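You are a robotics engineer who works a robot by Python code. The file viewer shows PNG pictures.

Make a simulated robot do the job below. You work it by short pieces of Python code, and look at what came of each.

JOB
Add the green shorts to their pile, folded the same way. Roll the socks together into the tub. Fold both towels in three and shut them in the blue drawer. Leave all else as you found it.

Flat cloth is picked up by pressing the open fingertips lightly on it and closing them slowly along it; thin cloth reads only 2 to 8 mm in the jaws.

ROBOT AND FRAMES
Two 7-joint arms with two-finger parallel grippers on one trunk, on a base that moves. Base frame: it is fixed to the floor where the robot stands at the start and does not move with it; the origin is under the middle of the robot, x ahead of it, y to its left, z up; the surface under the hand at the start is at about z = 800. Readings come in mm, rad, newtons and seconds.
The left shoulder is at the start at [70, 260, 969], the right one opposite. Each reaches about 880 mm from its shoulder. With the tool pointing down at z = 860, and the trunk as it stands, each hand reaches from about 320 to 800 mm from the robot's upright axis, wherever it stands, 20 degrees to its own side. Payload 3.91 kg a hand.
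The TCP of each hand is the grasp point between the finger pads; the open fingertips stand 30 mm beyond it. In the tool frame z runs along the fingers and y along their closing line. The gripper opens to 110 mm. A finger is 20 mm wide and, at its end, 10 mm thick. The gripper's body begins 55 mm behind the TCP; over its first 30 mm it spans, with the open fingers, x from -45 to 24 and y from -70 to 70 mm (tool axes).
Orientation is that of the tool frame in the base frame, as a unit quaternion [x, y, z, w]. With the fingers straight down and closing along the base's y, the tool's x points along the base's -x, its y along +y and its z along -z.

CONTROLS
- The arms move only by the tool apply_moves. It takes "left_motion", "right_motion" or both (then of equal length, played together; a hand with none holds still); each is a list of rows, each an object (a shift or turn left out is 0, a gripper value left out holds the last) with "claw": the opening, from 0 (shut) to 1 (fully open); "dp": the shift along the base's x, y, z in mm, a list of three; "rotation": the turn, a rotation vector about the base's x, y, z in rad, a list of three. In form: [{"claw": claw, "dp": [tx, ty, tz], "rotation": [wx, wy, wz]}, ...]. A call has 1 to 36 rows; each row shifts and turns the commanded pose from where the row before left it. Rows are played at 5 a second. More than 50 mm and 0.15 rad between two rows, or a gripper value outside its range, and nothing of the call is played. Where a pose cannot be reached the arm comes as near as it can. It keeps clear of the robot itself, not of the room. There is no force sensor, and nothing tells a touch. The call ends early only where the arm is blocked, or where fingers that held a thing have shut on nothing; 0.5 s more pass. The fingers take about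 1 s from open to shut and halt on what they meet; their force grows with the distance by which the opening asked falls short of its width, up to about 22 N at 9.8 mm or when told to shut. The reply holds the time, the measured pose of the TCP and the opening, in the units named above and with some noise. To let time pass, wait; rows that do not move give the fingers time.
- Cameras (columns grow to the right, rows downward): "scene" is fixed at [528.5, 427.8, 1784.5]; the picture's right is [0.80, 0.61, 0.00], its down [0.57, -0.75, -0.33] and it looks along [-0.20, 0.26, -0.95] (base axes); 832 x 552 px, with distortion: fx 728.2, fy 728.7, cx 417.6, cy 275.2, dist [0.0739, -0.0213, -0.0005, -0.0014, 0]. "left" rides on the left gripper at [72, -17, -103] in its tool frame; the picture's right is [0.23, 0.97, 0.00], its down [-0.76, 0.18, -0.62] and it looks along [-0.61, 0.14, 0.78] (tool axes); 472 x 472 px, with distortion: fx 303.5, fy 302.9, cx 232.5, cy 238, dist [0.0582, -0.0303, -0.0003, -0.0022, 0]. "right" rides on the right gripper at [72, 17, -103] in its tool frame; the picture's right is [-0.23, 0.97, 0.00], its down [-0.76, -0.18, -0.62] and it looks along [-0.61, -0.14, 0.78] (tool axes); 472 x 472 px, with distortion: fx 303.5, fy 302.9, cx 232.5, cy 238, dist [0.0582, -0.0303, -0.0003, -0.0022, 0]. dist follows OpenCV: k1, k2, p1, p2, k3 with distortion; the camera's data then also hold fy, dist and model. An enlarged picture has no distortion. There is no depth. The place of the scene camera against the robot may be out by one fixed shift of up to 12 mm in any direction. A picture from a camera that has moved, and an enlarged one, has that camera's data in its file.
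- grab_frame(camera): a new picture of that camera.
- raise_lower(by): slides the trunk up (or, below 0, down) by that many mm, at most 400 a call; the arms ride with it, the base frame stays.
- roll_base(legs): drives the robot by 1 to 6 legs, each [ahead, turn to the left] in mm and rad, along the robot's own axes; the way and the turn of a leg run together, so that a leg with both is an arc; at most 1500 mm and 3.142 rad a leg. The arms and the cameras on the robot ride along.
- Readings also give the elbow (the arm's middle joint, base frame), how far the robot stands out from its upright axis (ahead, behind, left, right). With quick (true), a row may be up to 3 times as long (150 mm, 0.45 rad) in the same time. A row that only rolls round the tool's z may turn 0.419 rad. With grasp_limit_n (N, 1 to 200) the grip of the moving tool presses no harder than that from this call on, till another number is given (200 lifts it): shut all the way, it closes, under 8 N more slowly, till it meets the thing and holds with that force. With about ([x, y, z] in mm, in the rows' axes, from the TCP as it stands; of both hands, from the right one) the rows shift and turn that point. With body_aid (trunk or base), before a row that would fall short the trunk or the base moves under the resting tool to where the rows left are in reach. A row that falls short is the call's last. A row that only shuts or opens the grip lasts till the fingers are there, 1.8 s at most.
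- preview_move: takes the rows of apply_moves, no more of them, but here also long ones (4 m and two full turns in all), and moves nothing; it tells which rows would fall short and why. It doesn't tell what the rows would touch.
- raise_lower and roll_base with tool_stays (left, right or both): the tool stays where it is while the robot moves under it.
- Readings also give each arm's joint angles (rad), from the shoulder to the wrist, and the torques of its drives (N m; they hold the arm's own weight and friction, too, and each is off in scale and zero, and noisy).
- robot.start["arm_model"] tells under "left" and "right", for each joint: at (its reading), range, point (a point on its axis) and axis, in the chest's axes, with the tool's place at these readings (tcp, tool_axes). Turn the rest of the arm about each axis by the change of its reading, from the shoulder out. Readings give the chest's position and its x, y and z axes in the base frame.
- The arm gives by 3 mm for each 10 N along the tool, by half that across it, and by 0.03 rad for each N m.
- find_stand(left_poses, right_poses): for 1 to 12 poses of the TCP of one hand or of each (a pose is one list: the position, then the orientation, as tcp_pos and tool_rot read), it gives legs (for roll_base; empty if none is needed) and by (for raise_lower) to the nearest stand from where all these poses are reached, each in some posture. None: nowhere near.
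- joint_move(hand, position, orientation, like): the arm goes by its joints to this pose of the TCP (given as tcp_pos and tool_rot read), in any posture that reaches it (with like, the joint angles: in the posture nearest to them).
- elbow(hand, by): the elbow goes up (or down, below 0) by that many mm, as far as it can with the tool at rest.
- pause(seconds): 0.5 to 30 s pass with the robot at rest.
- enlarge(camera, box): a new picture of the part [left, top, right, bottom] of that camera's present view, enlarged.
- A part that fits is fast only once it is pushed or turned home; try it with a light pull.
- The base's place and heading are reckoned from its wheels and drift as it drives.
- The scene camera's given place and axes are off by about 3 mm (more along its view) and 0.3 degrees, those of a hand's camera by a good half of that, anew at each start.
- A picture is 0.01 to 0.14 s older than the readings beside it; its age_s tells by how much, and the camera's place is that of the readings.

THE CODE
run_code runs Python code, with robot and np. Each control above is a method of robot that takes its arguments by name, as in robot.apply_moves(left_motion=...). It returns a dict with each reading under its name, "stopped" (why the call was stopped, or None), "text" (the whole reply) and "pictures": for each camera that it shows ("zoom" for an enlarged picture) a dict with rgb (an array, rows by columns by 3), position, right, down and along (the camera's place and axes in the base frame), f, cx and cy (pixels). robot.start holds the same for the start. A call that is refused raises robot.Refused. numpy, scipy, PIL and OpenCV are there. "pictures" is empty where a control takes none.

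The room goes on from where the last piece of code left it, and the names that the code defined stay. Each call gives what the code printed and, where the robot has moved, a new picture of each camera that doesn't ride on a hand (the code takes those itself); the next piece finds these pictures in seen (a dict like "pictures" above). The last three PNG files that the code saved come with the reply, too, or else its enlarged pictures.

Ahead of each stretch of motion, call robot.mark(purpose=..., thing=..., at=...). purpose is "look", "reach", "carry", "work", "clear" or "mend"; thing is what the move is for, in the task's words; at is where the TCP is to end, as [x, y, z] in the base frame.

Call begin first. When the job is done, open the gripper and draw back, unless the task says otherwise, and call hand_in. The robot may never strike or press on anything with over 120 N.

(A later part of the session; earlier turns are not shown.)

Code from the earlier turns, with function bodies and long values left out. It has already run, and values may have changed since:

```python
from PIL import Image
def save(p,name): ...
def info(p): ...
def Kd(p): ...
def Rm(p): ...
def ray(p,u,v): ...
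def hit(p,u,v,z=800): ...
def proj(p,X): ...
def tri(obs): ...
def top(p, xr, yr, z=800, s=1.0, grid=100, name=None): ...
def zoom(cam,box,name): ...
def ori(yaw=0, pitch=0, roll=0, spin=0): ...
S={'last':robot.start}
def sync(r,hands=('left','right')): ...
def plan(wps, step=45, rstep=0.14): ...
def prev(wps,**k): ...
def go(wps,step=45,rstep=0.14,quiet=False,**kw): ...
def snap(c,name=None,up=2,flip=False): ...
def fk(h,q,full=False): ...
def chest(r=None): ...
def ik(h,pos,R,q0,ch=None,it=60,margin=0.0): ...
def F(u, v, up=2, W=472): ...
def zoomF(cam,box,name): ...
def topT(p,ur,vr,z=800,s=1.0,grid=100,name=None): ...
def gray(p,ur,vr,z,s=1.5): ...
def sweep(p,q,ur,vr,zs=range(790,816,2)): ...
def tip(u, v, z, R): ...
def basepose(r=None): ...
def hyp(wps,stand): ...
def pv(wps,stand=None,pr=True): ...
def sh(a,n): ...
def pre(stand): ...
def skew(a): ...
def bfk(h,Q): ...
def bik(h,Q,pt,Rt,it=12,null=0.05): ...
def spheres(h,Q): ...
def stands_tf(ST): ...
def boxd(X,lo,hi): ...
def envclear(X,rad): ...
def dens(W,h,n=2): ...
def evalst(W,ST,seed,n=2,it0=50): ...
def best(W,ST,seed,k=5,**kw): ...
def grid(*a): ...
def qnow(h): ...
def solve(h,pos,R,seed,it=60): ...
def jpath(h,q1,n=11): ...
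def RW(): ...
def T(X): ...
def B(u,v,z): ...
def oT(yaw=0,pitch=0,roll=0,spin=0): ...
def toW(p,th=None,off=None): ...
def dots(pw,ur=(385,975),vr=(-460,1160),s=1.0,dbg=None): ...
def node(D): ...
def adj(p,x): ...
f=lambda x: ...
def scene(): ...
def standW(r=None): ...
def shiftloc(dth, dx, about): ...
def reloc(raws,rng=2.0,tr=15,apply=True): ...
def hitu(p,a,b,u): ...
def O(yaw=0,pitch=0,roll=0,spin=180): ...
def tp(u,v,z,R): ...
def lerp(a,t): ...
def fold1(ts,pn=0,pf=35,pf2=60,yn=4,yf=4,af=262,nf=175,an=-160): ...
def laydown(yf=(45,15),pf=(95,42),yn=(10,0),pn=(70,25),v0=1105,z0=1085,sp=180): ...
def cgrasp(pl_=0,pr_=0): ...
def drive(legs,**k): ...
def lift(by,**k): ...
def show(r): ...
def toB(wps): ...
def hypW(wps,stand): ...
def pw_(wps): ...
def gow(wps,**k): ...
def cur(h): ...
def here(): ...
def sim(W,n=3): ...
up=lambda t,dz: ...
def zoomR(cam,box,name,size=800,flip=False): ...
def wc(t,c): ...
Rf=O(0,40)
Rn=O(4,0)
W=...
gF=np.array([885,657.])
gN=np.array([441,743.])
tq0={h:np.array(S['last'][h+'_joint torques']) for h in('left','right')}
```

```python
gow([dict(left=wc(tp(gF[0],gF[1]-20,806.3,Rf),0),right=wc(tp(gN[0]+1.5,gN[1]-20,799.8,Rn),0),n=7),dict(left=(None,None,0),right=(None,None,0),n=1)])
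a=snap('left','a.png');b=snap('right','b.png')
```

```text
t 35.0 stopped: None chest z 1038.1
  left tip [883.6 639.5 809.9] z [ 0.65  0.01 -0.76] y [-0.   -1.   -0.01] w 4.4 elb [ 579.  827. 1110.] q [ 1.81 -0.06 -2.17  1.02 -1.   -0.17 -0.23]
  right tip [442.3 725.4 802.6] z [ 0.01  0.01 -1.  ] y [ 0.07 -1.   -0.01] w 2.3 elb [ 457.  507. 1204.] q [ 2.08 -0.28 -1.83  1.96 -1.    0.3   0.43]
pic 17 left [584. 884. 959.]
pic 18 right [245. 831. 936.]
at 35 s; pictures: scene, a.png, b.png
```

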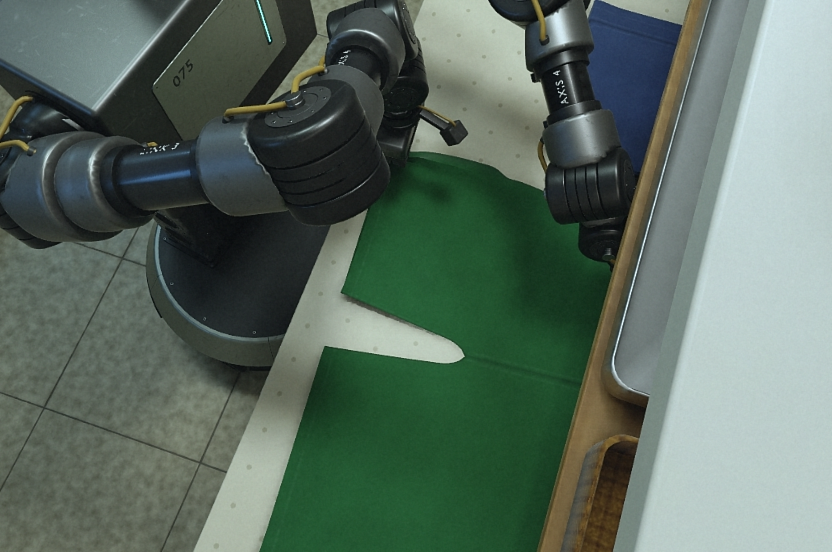

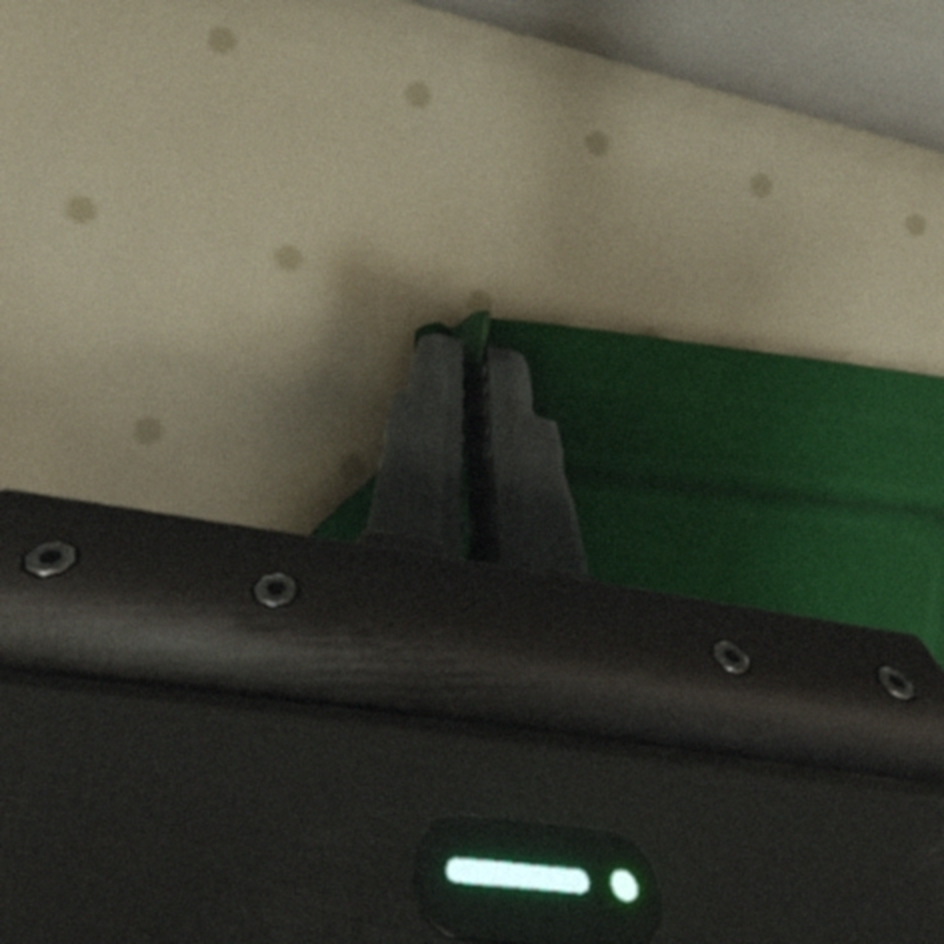

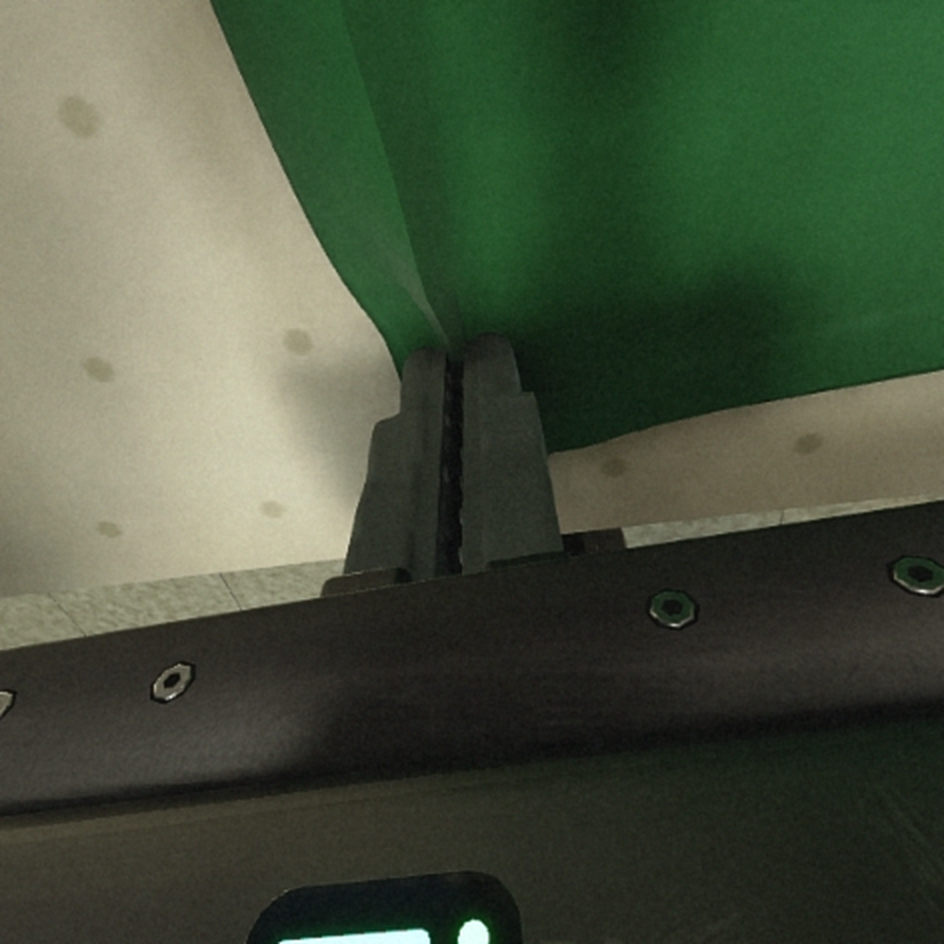

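```python
def fold1(ts):
    W=[]
    for t in ts:
        c=np.cos(np.pi*t); s=np.sin(np.pi*t)
        Rn=O(4,15*t); p0=40+2*t;Rf=O(-10*t,p0+(60-p0)*s)
        W.append({'right':tp(*sh(-168,263*c),808+178*s,Rn),'left':tp(*sh(265,144*c),814+96*s,Rf)})
    return W
W=fold1(np.linspace(0,.5,10)[1:]);sim(W)
if 'every row' in pw_(W):
    robot.mark(purpose='work',thing='fold the green shorts leg on leg',at=B(*sh(-168,-262),835).tolist())
    gow(W,step=50)
    a=snap('left','a.png');b=snap('right','b.png')
```

```text
arms [41.0, 46.0, 58.0, 64.0, 63.0, 63.0, 71.0, 85.0, 100.0, 120.0]
left err [0.0, 0.0, 0.0, 0.0, 0.0, 0.0, 0.0, 0.0, 0.0, 0.0] env [46.0, 29.0, 24.0, 21.0, 20.0, 18.0, 17.0, 16.0, 18.0, 27.0] min [16.] q end [ 1.57 -0.26 -1.35  0.65 -0.81 -0.95 -1.09]
right err [0.0, 0.0, 0.0, 0.0, 0.0, 0.0, 0.0, 0.0, 0.0, 0.0] env [90.0, 129.0, 159.0, 186.0, 198.0, 191.0, 186.0, 183.0, 181.0, 180.0] min [90.] q end [ 2.55  0.49 -1.94  2.26 -1.1   0.6  -0.05]
None every row is in reach
t 38.1 stopped: None chest z 1038.1
  left tip [894.4 490.2 909.9] z [ 0.86 -0.08 -0.5 ] y [-0.09 -1.   -0.  ] w 4.4 elb [ 523.  716. 1090.] q [ 1.76 -0.38 -2.03  0.56 -0.96 -0.39 -0.48]
  right tip [462.3 455.5 985.9] z [ 0.13  0.01 -0.99] y [ 0.07 -1.    0.  ] w 2.3 elb [ 308.  234. 1300.] q [ 2.46  0.52 -1.8   2.26 -1.22  0.6  -0.06]
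pic 19 left [ 595.  739. 1040.]
pic 20 right [ 333.  576. 1127.]
at 39 s; pictures: scene, a.png, b.png
```

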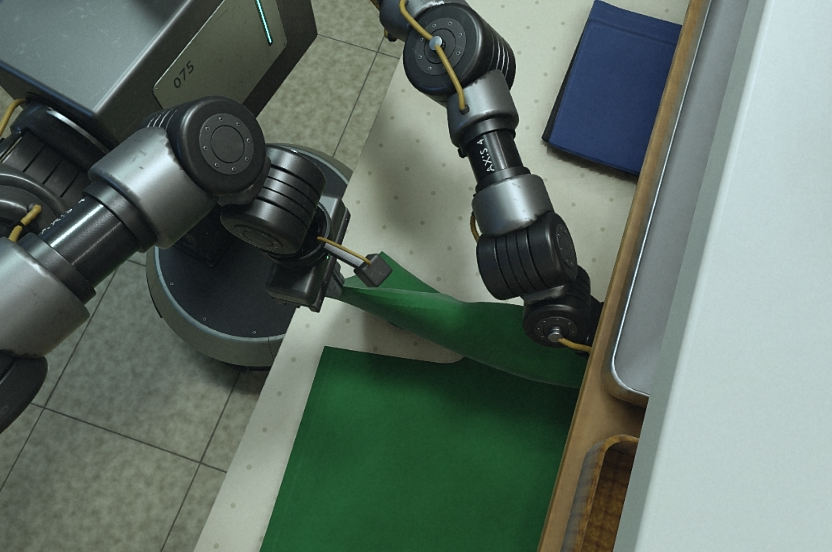

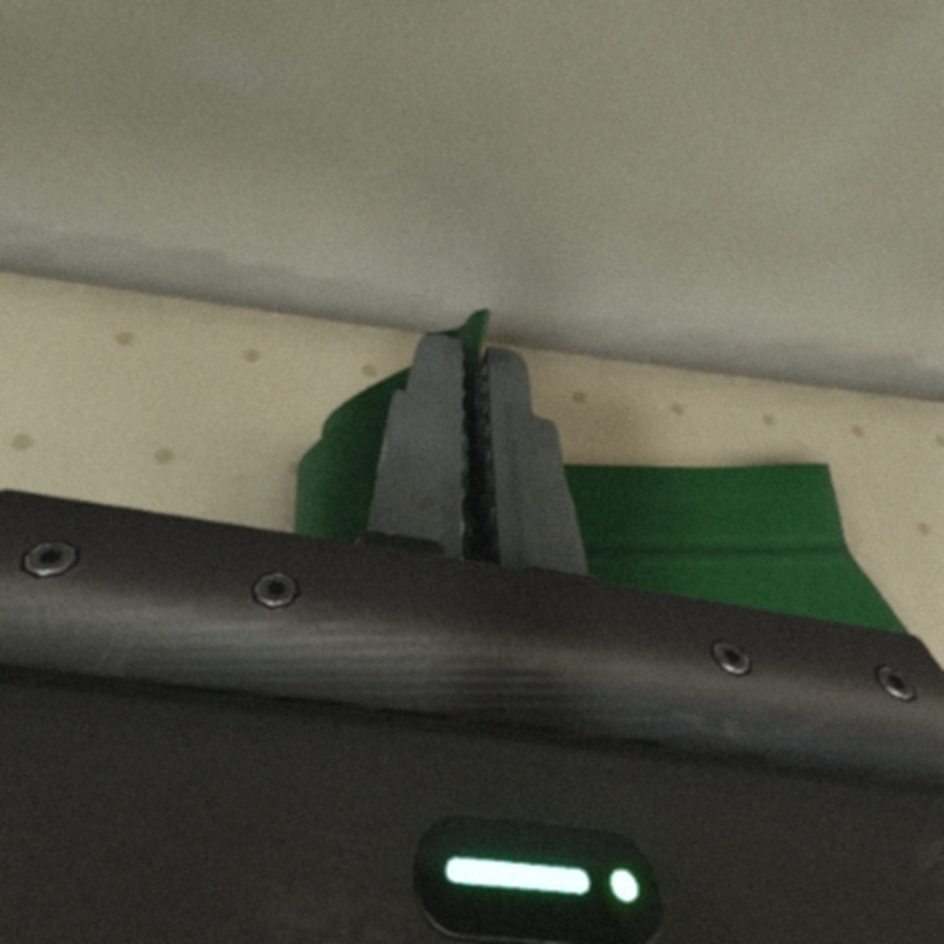

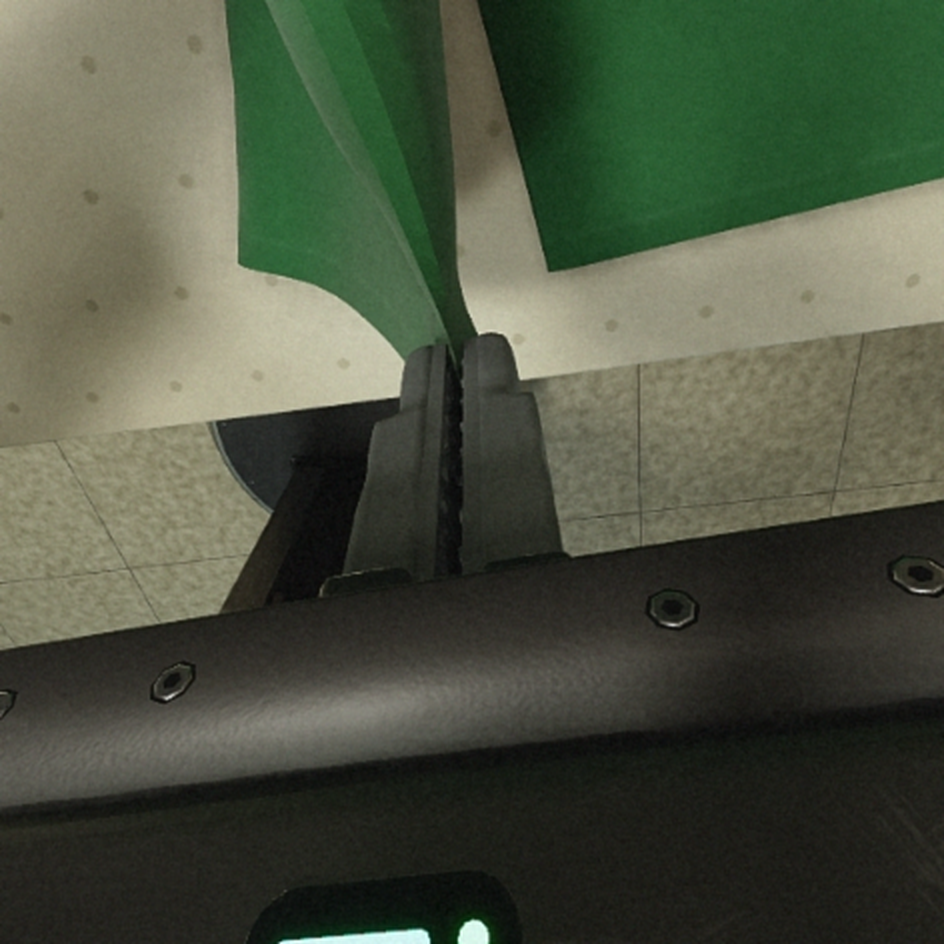

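```python
W2=fold1(np.linspace(.5,1,5))
u,v,h,cz=here()
ST=[[u,v,hh,cz] for hh in(-32,-35,-38,-41,-44)]
r=best(W2,ST,dict(left=qnow('left'),right=qnow('right')),k=5,it0=14)
```

```text
[ 104.  706.  -35. 1038.] score 28.0 arms 81.0 ('l', 'err', 0.0, 'mar', 0.17, 'env', 8.0, 'tr', 53.0) ('r', 'err', 0.0, 'mar', 0.44, 'env', 92.0, 'tr', 45.0)
[ 104.  706.  -32. 1038.] score 23.0 arms 83.0 ('l', 'err', 5.0, 'mar', 0.06, 'env', 15.0, 'tr', 48.0) ('r', 'err', 0.0, 'mar', 0.43, 'env', 92.0, 'tr', 53.0)
[ 104.  706.  -38. 1038.] score 19.0 arms 80.0 ('l', 'err', 0.0, 'mar', 0.06, 'env', -1.0, 'tr', 61.0) ('r', 'err', 0.0, 'mar', 0.42, 'env', 92.0, 'tr', 36.0)
[ 104.  706.  -41. 1038.] score 11.0 arms 79.0 ('l', 'err', 0.0, 'mar', 0.15, 'env', -9.0, 'tr', 71.0) ('r', 'err', 0.0, 'mar', 0.37, 'env', 92.0, 'tr', 27.0)
[ 104.  706.  -44. 1038.] score 3.0 arms 78.0 ('l', 'err', 0.0, 'mar', 0.13, 'env', -17.0, 'tr', 89.0) ('r', 'err', 0.0, 'mar', 0.32, 'env', 92.0, 'tr', 19.0)
left [ 1.91  0.25 -2.08  1.36 -1.27 -0.64  0.05] [ 1.42 -0.09 -0.82  0.33 -0.5  -1.07 -1.72]
right [ 2.42  0.08 -1.86  1.85 -1.03  0.63 -0.37] [ 1.98  0.51 -2.1   1.7  -0.97  0.19 -1.04]
at 39 s; pictures: none, as the robot has not moved
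```

```python
h0=standW()[1]
r=drive([(0,-24.5)],tool_stays='both')
a=snap('left','a.png');b=snap('right','b.png')
shiftloc(np.radians(-(standW()[1]-h0)*0.02),[0,0],standW()[0])
reloc([a,b],rng=1,tr=9)
show(r)
def envnow():
    out={}
    u,v,h,cz=here();Rz,o=stands_tf(np.array([[u,v,h,cz]]))
    for hd in('left','right'):
        X,rad=spheres(hd,qnow(hd)[None]);X=X@Rz[0].T+o[0];out[hd]=(boxd(X[0],[725,-470,1143],[1000,1170,2000])-rad).round().tolist()
    print(out)
envnow()
W=fold1(np.linspace(.5,1,10)[1:]);sim(W);pw_(W)
```

```text
t 43.7 stopped: None chest z 1038.8
  left tip [891.1 478.7 909.9] z [ 0.86 -0.09 -0.5 ] y [-0.1  -0.99  0.  ] w 4.4 elb [ 653.  728. 1140.] q [ 1.88  0.3  -2.    1.38 -1.33 -0.69  0.04]
  right tip [458.5 451.1 986.2] z [ 0.13  0.   -0.99] y [ 0.05 -1.    0.  ] w 2.3 elb [ 225.  296. 1305.] q [ 2.36  0.07 -1.77  1.83 -1.14  0.61 -0.41]
  stand (odometry) [107. 704.] -36.8 [780.0, 280.0, 430.0, 330.0]
pic 21 left [ 595.  729. 1039.]
pic 22 right [ 331.  570. 1127.]
reloc dots 17 / 19 dth -0.04 shift [-0.1  1.3] rms 1.11
  stand [106. 706.] -36.4
t 43.7 stopped: None chest z 1038.8
  left tip [892.8 486.4 909.9] z [ 0.86 -0.08 -0.5 ] y [-0.09 -1.    0.  ] w 4.4 elb [ 653.  734. 1140.] q [ 1.88  0.3  -2.    1.38 -1.33 -0.69  0.04]
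  right tip [460.4 455.3 986.2] z [ 0.13  0.   -0.99] y [ 0.06 -1.    0.  ] w 2.3 elb [ 228.  298. 1305.] q [ 2.36  0.07 -1.77  1.83 -1.14  0.61 -0.41]
{'left': [341.0, 275.0, 188.0, 100.0, -4.0, 17.0, 17.0, 13.0, 68.0, 112.0, 150.0, 150.0, 73.0, 184.0, 207.0], 'right': [644.0, 605.0, 549.0, 494.0, 422.0, 393.0, 338.0, 284.0, 235.0, 239.0, 250.0, 255.0, 181.0, 266.0, 283.0]}
arms [85.0, 88.0, 101.0, 117.0, 135.0, 155.0, 176.0, 192.0, 202.0, 212.0]
left err [0.0, 0.0, 0.0, 0.0, 0.0, 0.0, 0.0, 0.0, 0.0, 0.0] env [-4.0, 10.0, 15.0, 13.0, 12.0, 13.0, 17.0, 26.0, 48.0, 70.0] min [-4.] q end [ 1.41 -0.03 -0.86  0.42 -0.64 -1.09 -1.56]
right err [0.0, 0.0, 0.0, 0.0, 0.0, 0.0, 0.0, 0.0, 0.0, 0.0] env [181.0, 178.0, 178.0, 178.0, 181.0, 187.0, 182.0, 154.0, 123.0, 92.0] min [92.] q end [ 1.95  0.49 -2.06  1.67 -1.    0.18 -1.06]
None every row is in reach
at 45 s; pictures: scene, a.png, b.png
```

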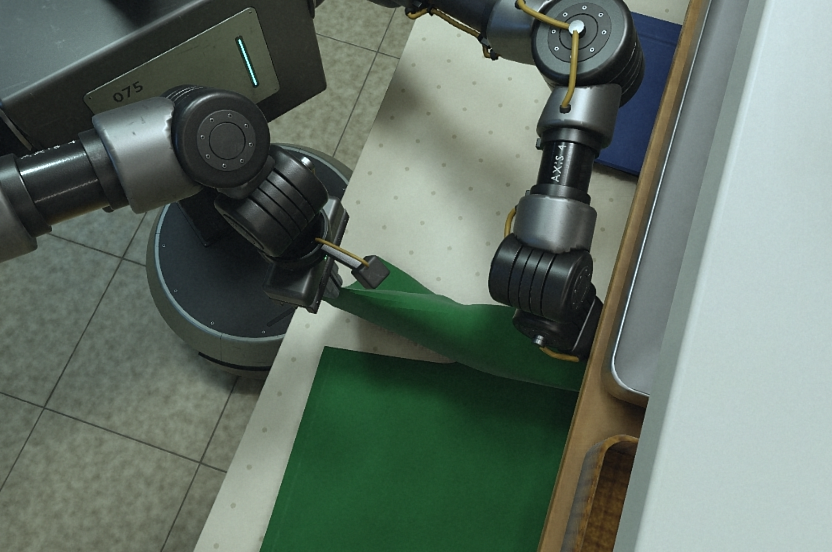

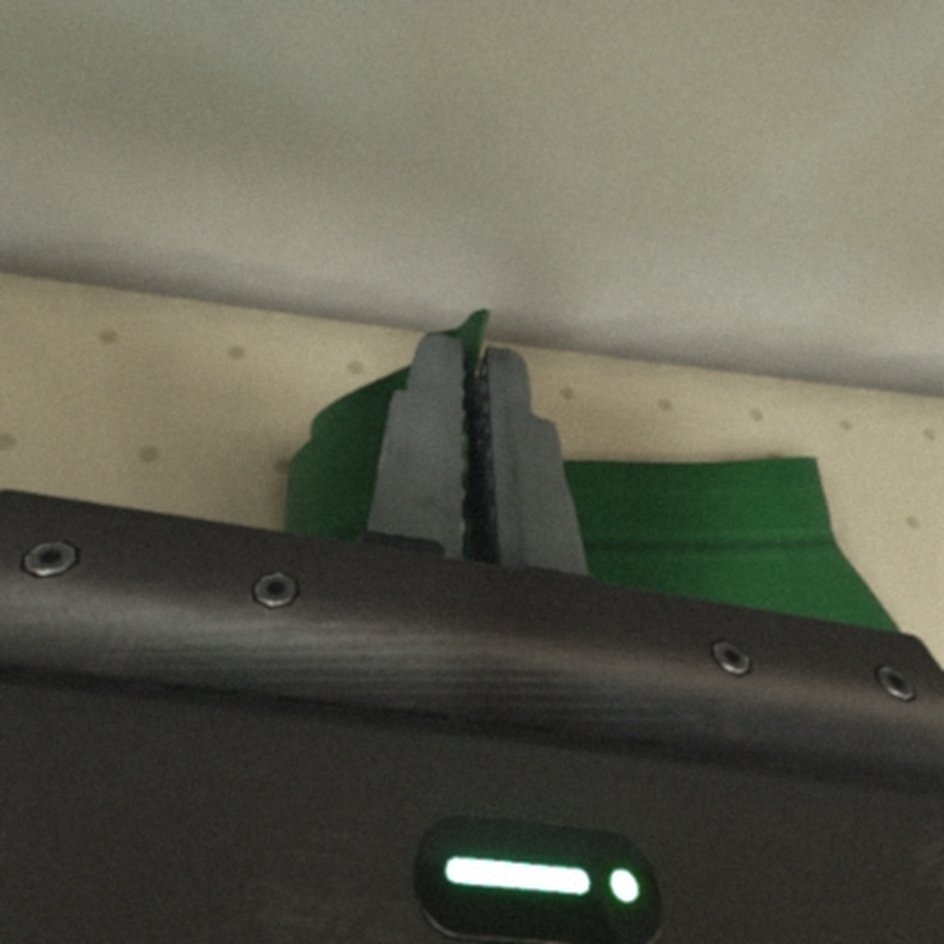

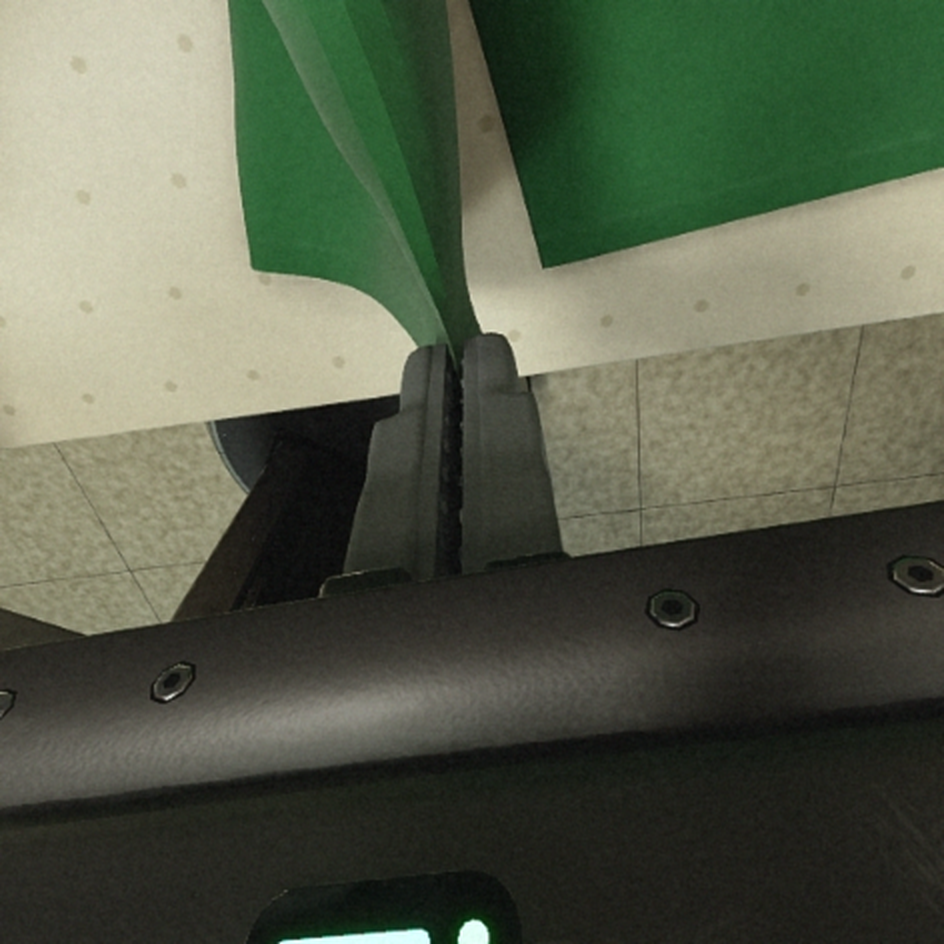

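```python
print(hit(toW(a),408.5,229,803).round(),hit(toW(a),415,266,803).round(),hit(toW(b),271,133,803).round())
W=fold1(np.linspace(.5,1,10)[1:-1])
for i,w in enumerate(W):
    k=(i+1)/len(W);w['right']=(w['right'][0]+[5*k,0,0],w['right'][1])
robot.mark(purpose='work',thing='fold the green shorts leg on leg',at=B(486,195,840).tolist())
gow(W,step=50)
a=snap('left','a.png');b=snap('right','b.png')
Image.fromarray(np.hstack([np.array(top(toW(a),(780,990),(250,460),804,3,grid=20)),np.array(top(toW(b),(380,590),(100,310),804,3,grid=20))])).save('c.png')
```

```text
[935. 292. 803.] [898. 293. 803.] [441. 423. 803.]
t 47.5 stopped: None chest z 1039.7
  left tip [904.5 348.4 831. ] z [ 0.7  -0.12 -0.71] y [-0.17 -0.99 -0.  ] w 4.4 elb [ 567.  591. 1043.] q [ 1.56 -0.13 -1.34  0.16 -0.87 -0.7  -1.15]
  right tip [487.4 200.3 838.8] z [ 0.24  0.02 -0.97] y [ 0.07 -1.   -0.  ] w 2.3 elb [ 188.  157. 1190.] q [ 2.05  0.43 -2.14  1.65 -0.96  0.29 -1.03]
pic 23 left [685. 612. 976.]
pic 24 right [421. 330. 985.]
at 48 s; pictures: scene, a.png, b.png, c.png
```

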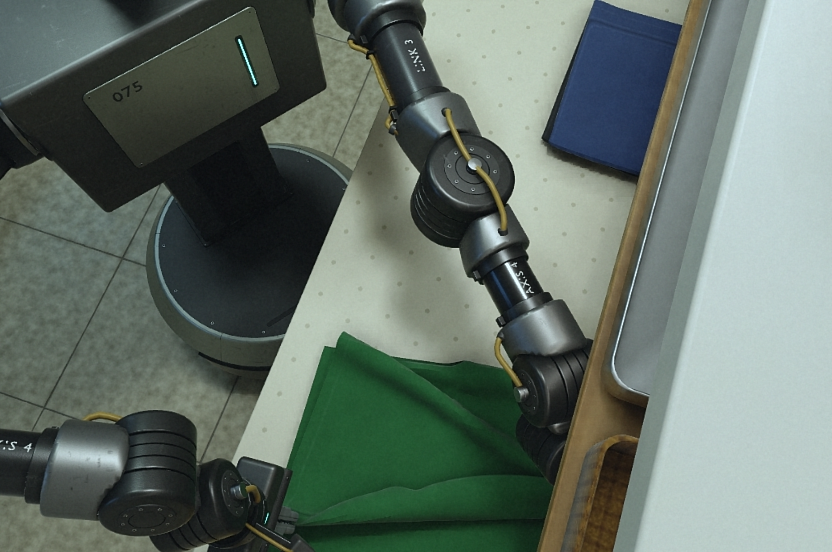

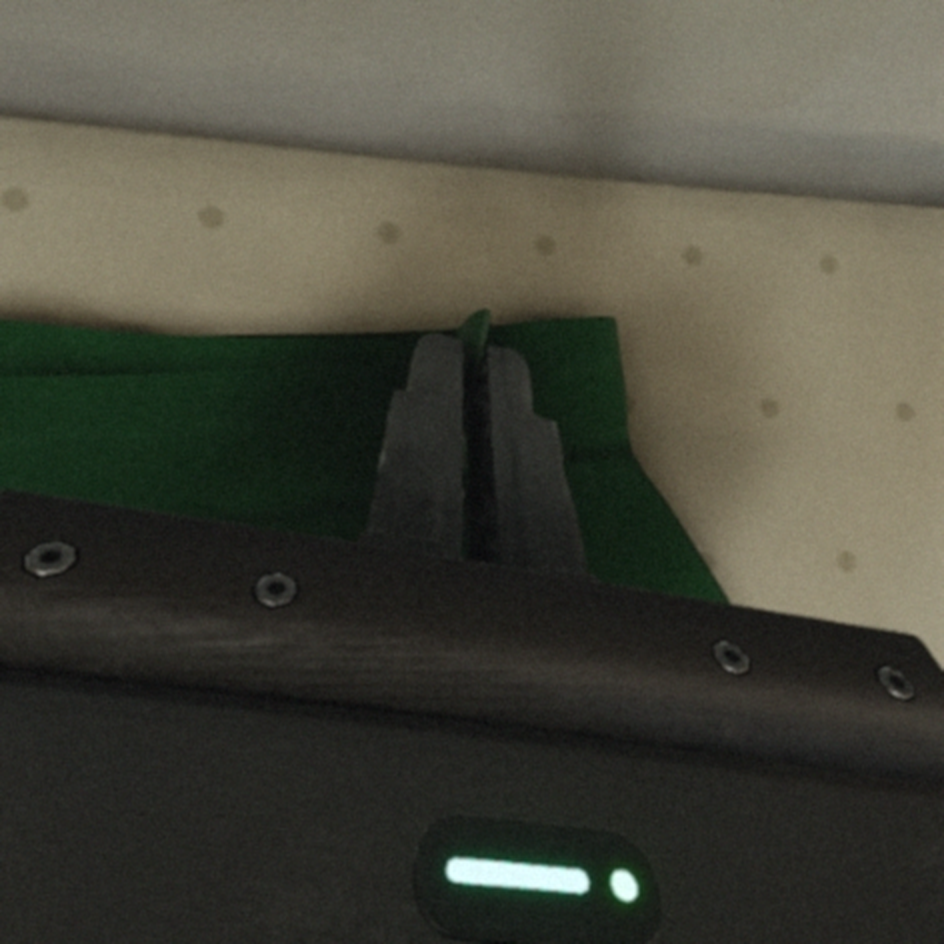

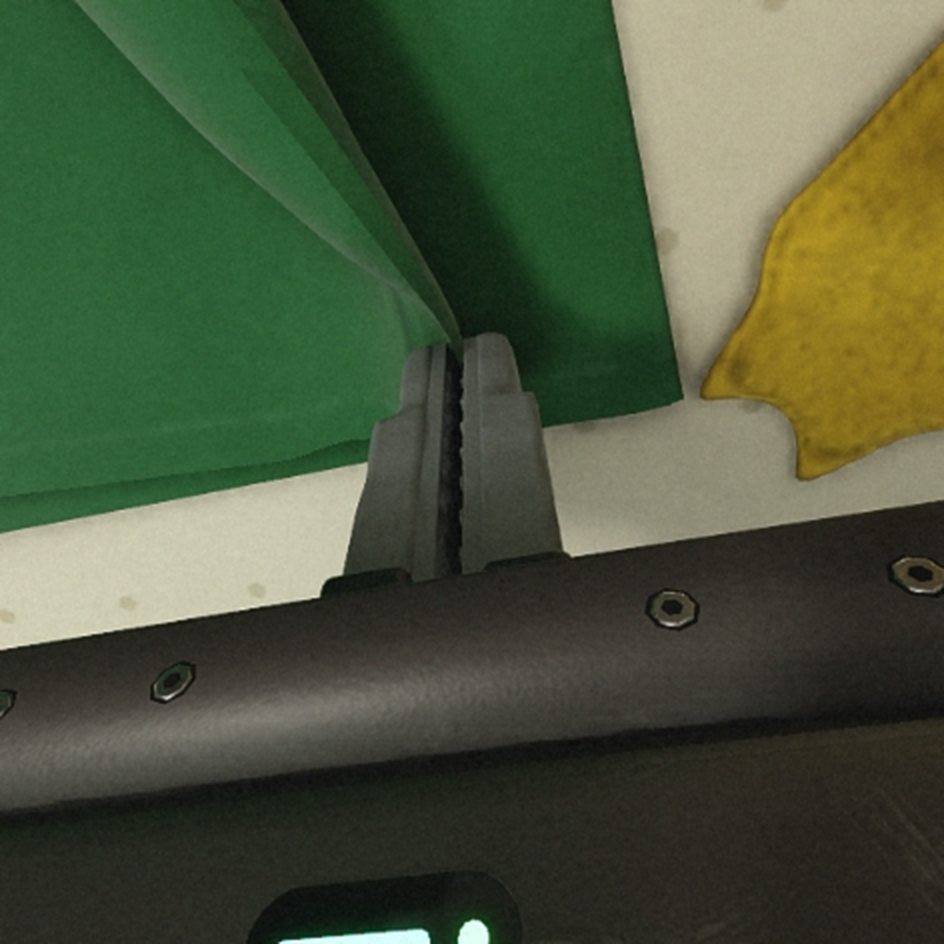

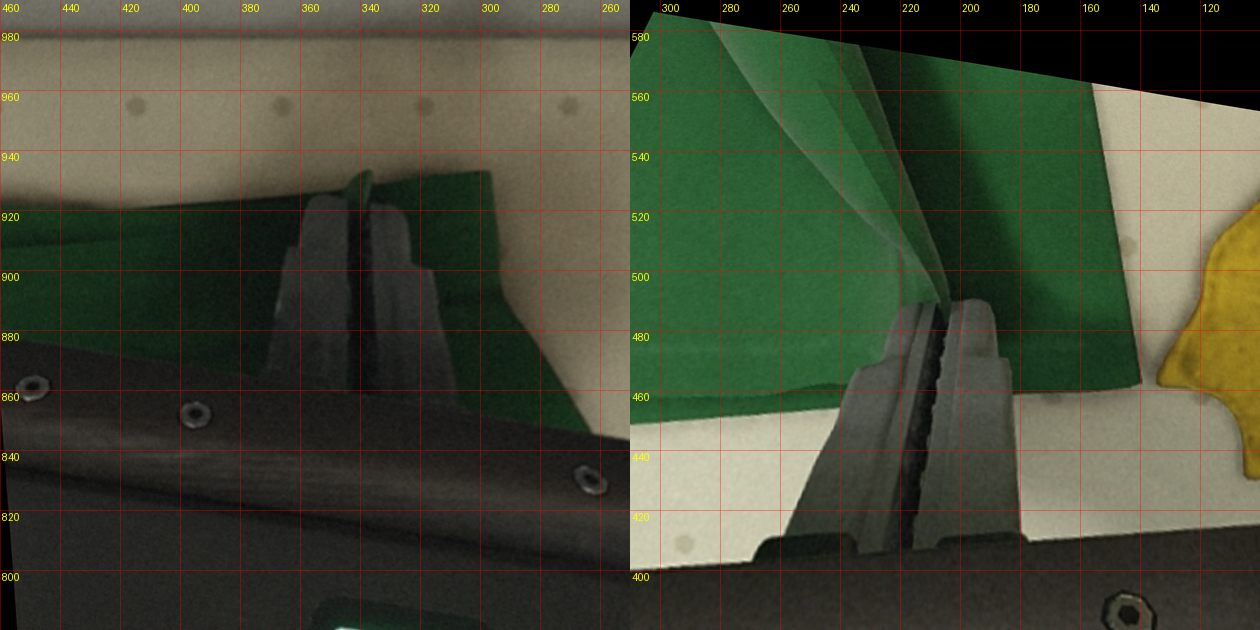

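```python
Rn=O(4,15);Rf=O(-10,45)
W=[dict(left=tp(904,347,820,Rf),right=tp(483,193,814,Rn),n=2)]
W+=[dict(left=(None,None,.3),right=(None,None,.3),n=3)]
if 'every row' in pw_(W):
    gow(W)
    a=snap('left','a.png');b=snap('right','b.png')
```

```text
None every row is in reach
t 59.6 stopped: None chest z 1037.9
  left tip [904.3 346.9 820.1] z [ 0.7  -0.12 -0.71] y [-0.17 -0.99  0.  ] w 33.2 elb [ 577.  600. 1032.] q [ 1.53 -0.1  -1.31  0.24 -0.86 -0.74 -1.15]
  right tip [484.1 193.8 814.3] z [ 0.26  0.02 -0.97] y [ 0.07 -1.   -0.  ] w 33.4 elb [ 184.  147. 1173.] q [ 2.01  0.46 -2.15  1.67 -0.92  0.24 -1.04]
pic 25 left [685. 611. 966.]
pic 26 right [418. 322. 962.]
at 60 s; pictures: scene, a.png, b.png
```

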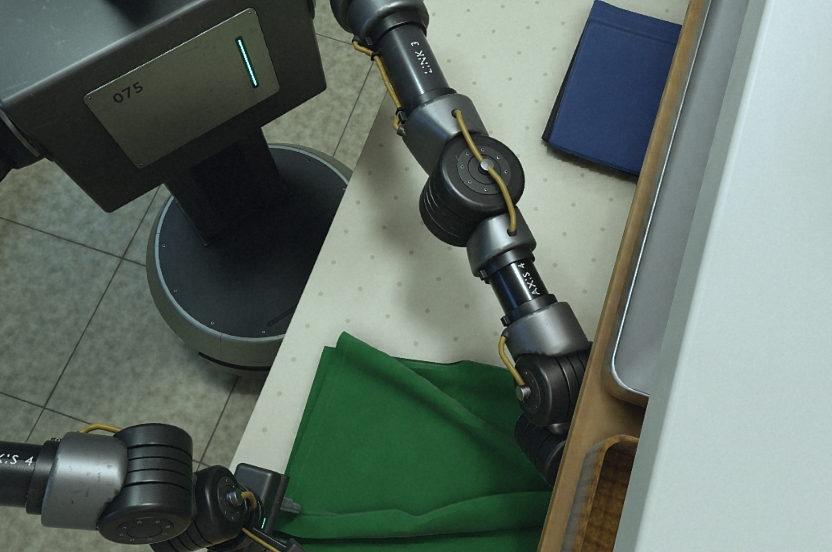

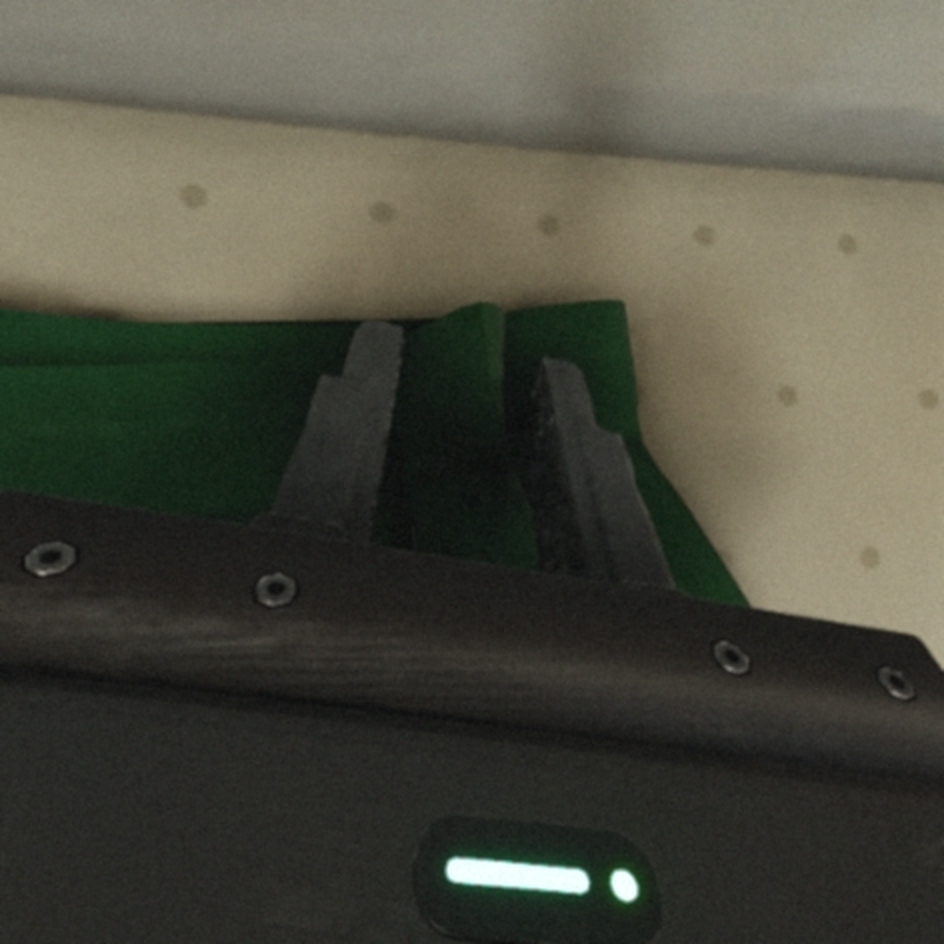

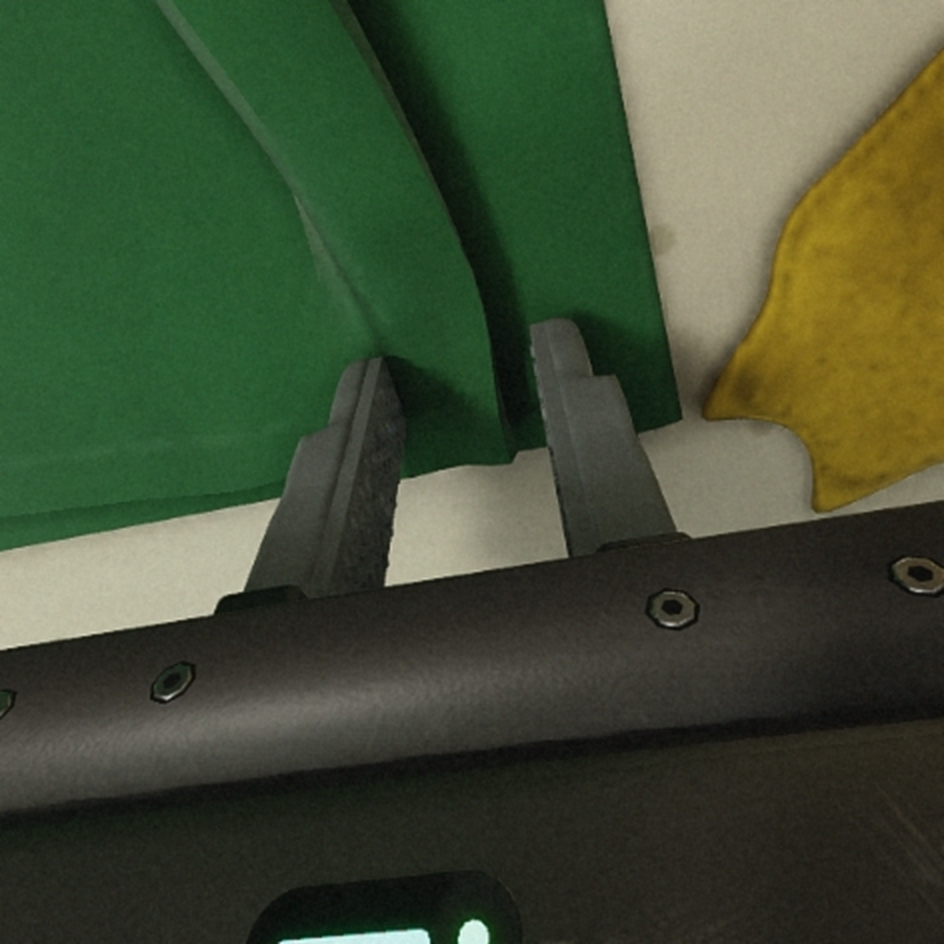

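```python
W=[dict(left=tp(900,345,815.5,O(-20,48)),right=tp(484,192,809.5,Rn),n=1),
   dict(left=tp(900,310,818,O(-30,53)),right=tp(487,160,812,Rn),n=3),
   dict(left=tp(898,280,822,O(-38,57)),right=tp(490,125,816,Rn),n=3),
   dict(left=tp(850,300,880,O(-38,57)),right=tp(490,130,880,Rn),n=3)]
r=sim(W);print(r['left']['Q'][:,0,3].round(2))
if 'every row' in pw_(W):
    robot.mark(purpose='mend',thing='turn out the folded-back edge of the green shorts',at=B(490,125,845).tolist())
    gow(W)
    a=snap('left','a.png');b=snap('right','b.png')
```

```text
arms [207.0, 220.0, 239.0, 264.0, 248.0]
left err [0.0, 0.0, 0.0, 0.0, 0.0] env [53.0, 63.0, 58.0, 56.0, 42.0] min [42.] q end [ 1.47  0.24 -1.28  1.1  -0.81 -0.81 -1.24]
right err [0.0, 0.0, 0.0, 0.0, 0.0] env [98.0, 93.0, 96.0, 100.0, 164.0] min [93.] q end [ 2.06  0.48 -2.09  1.42 -1.08  0.4  -1.28]
[0.27 0.47 0.6  0.71 0.73 0.75 0.76 0.76 0.75 0.74 0.89 1.   1.1 ]
None every row is in reach
t 62.4 stopped: None chest z 1039.7
  left tip [850.5 300.1 880.6] z [ 0.66 -0.52 -0.55] y [-0.62 -0.79 -0.  ] w 33.2 elb [ 652.  699. 1043.] q [ 1.57  0.23 -1.51  1.09 -0.81 -0.68 -1.06]
  right tip [491.5 130.8 879.8] z [ 0.26  0.02 -0.97] y [ 0.07 -1.   -0.  ] w 33.4 elb [ 174.  152. 1195.] q [ 2.08  0.47 -2.14  1.42 -1.04  0.43 -1.26]
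pic 27 left [ 632.  579. 1014.]
pic 28 right [ 444.  264. 1027.]
at 62 s; pictures: scene, a.png, b.png
```

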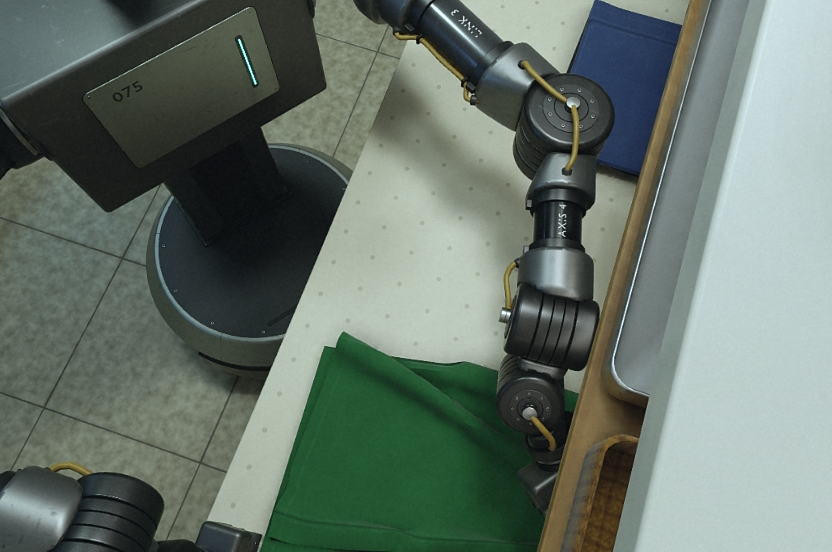

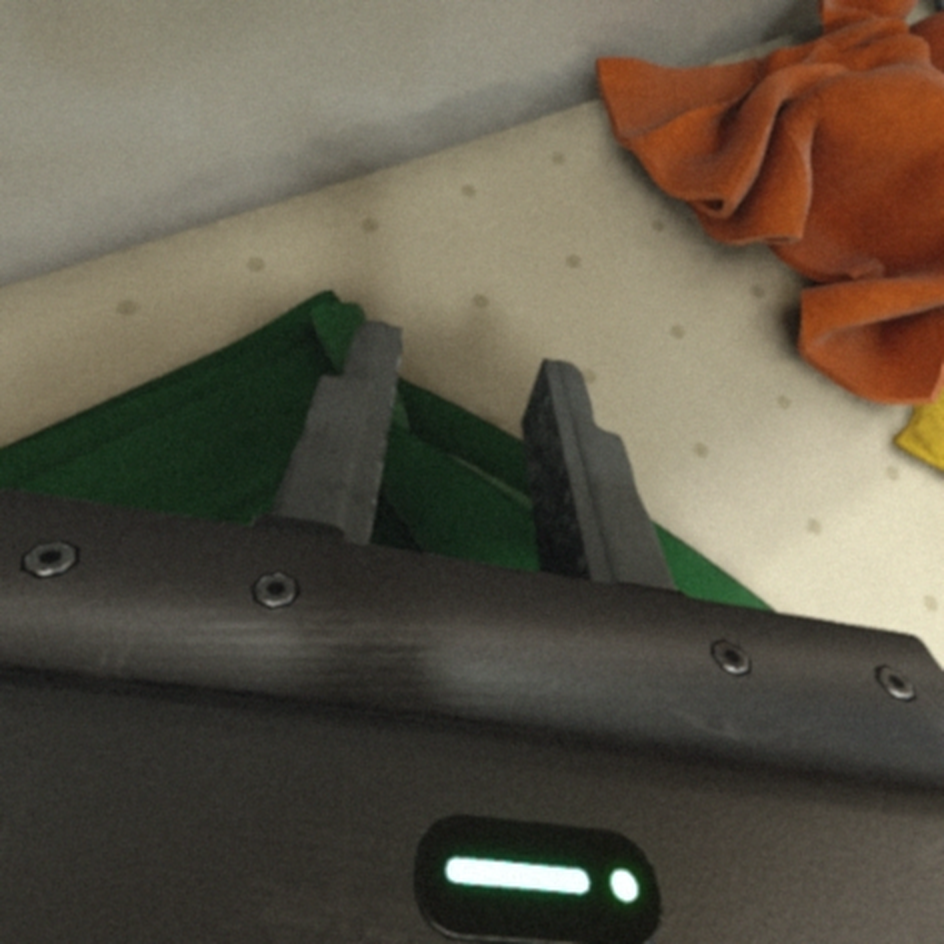

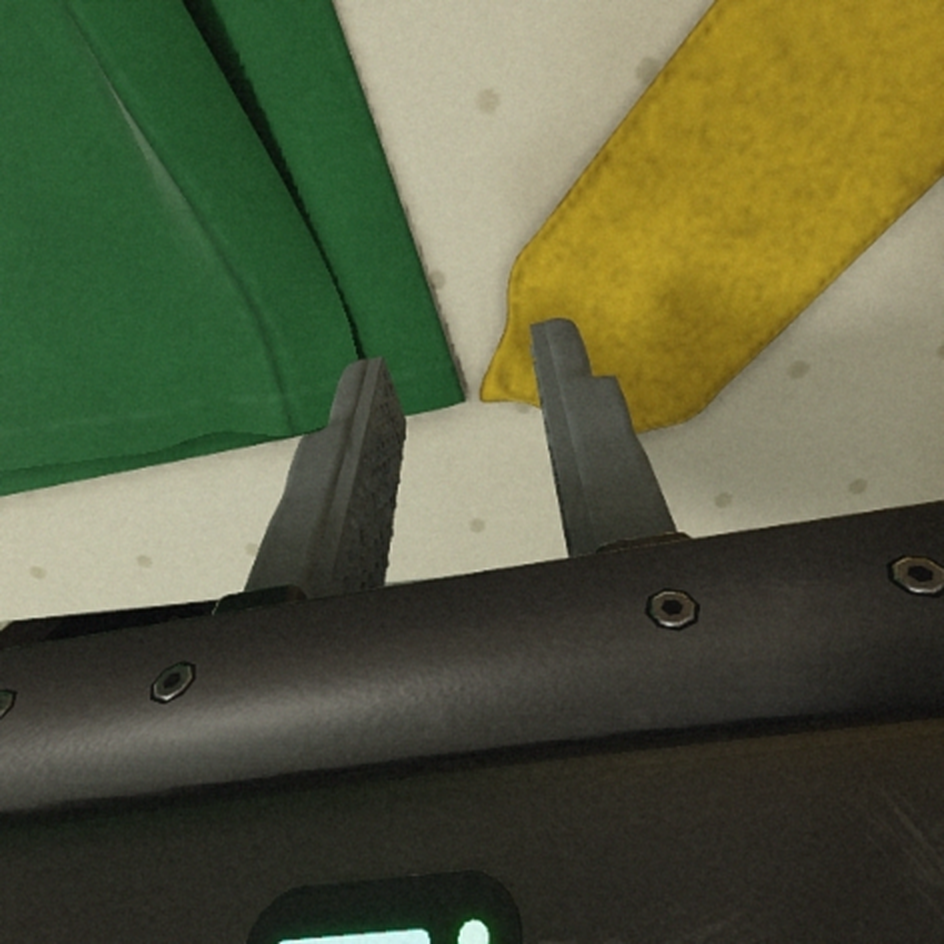

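```python
zoomR('left',[130,120,290,290],'a.png');zoomR('right',[0,0,250,250],'b.png')
s=scene()
Image.fromarray(np.hstack([np.array(top(s,(380,990),(100,520),805,1.5,grid=50)),np.maximum(np.array(top(toW(a),(380,990),(100,520),805,1.5,grid=50))*(np.arange(915)<400)[:,None,None],np.array(top(toW(b),(380,990),(100,520),805,1.5,grid=50))*(np.arange(915)>=400)[:,None,None]).astype(np.uint8)])).save('c.png')
```

```text
at 62 s; pictures: a.png, b.png, c.png
```

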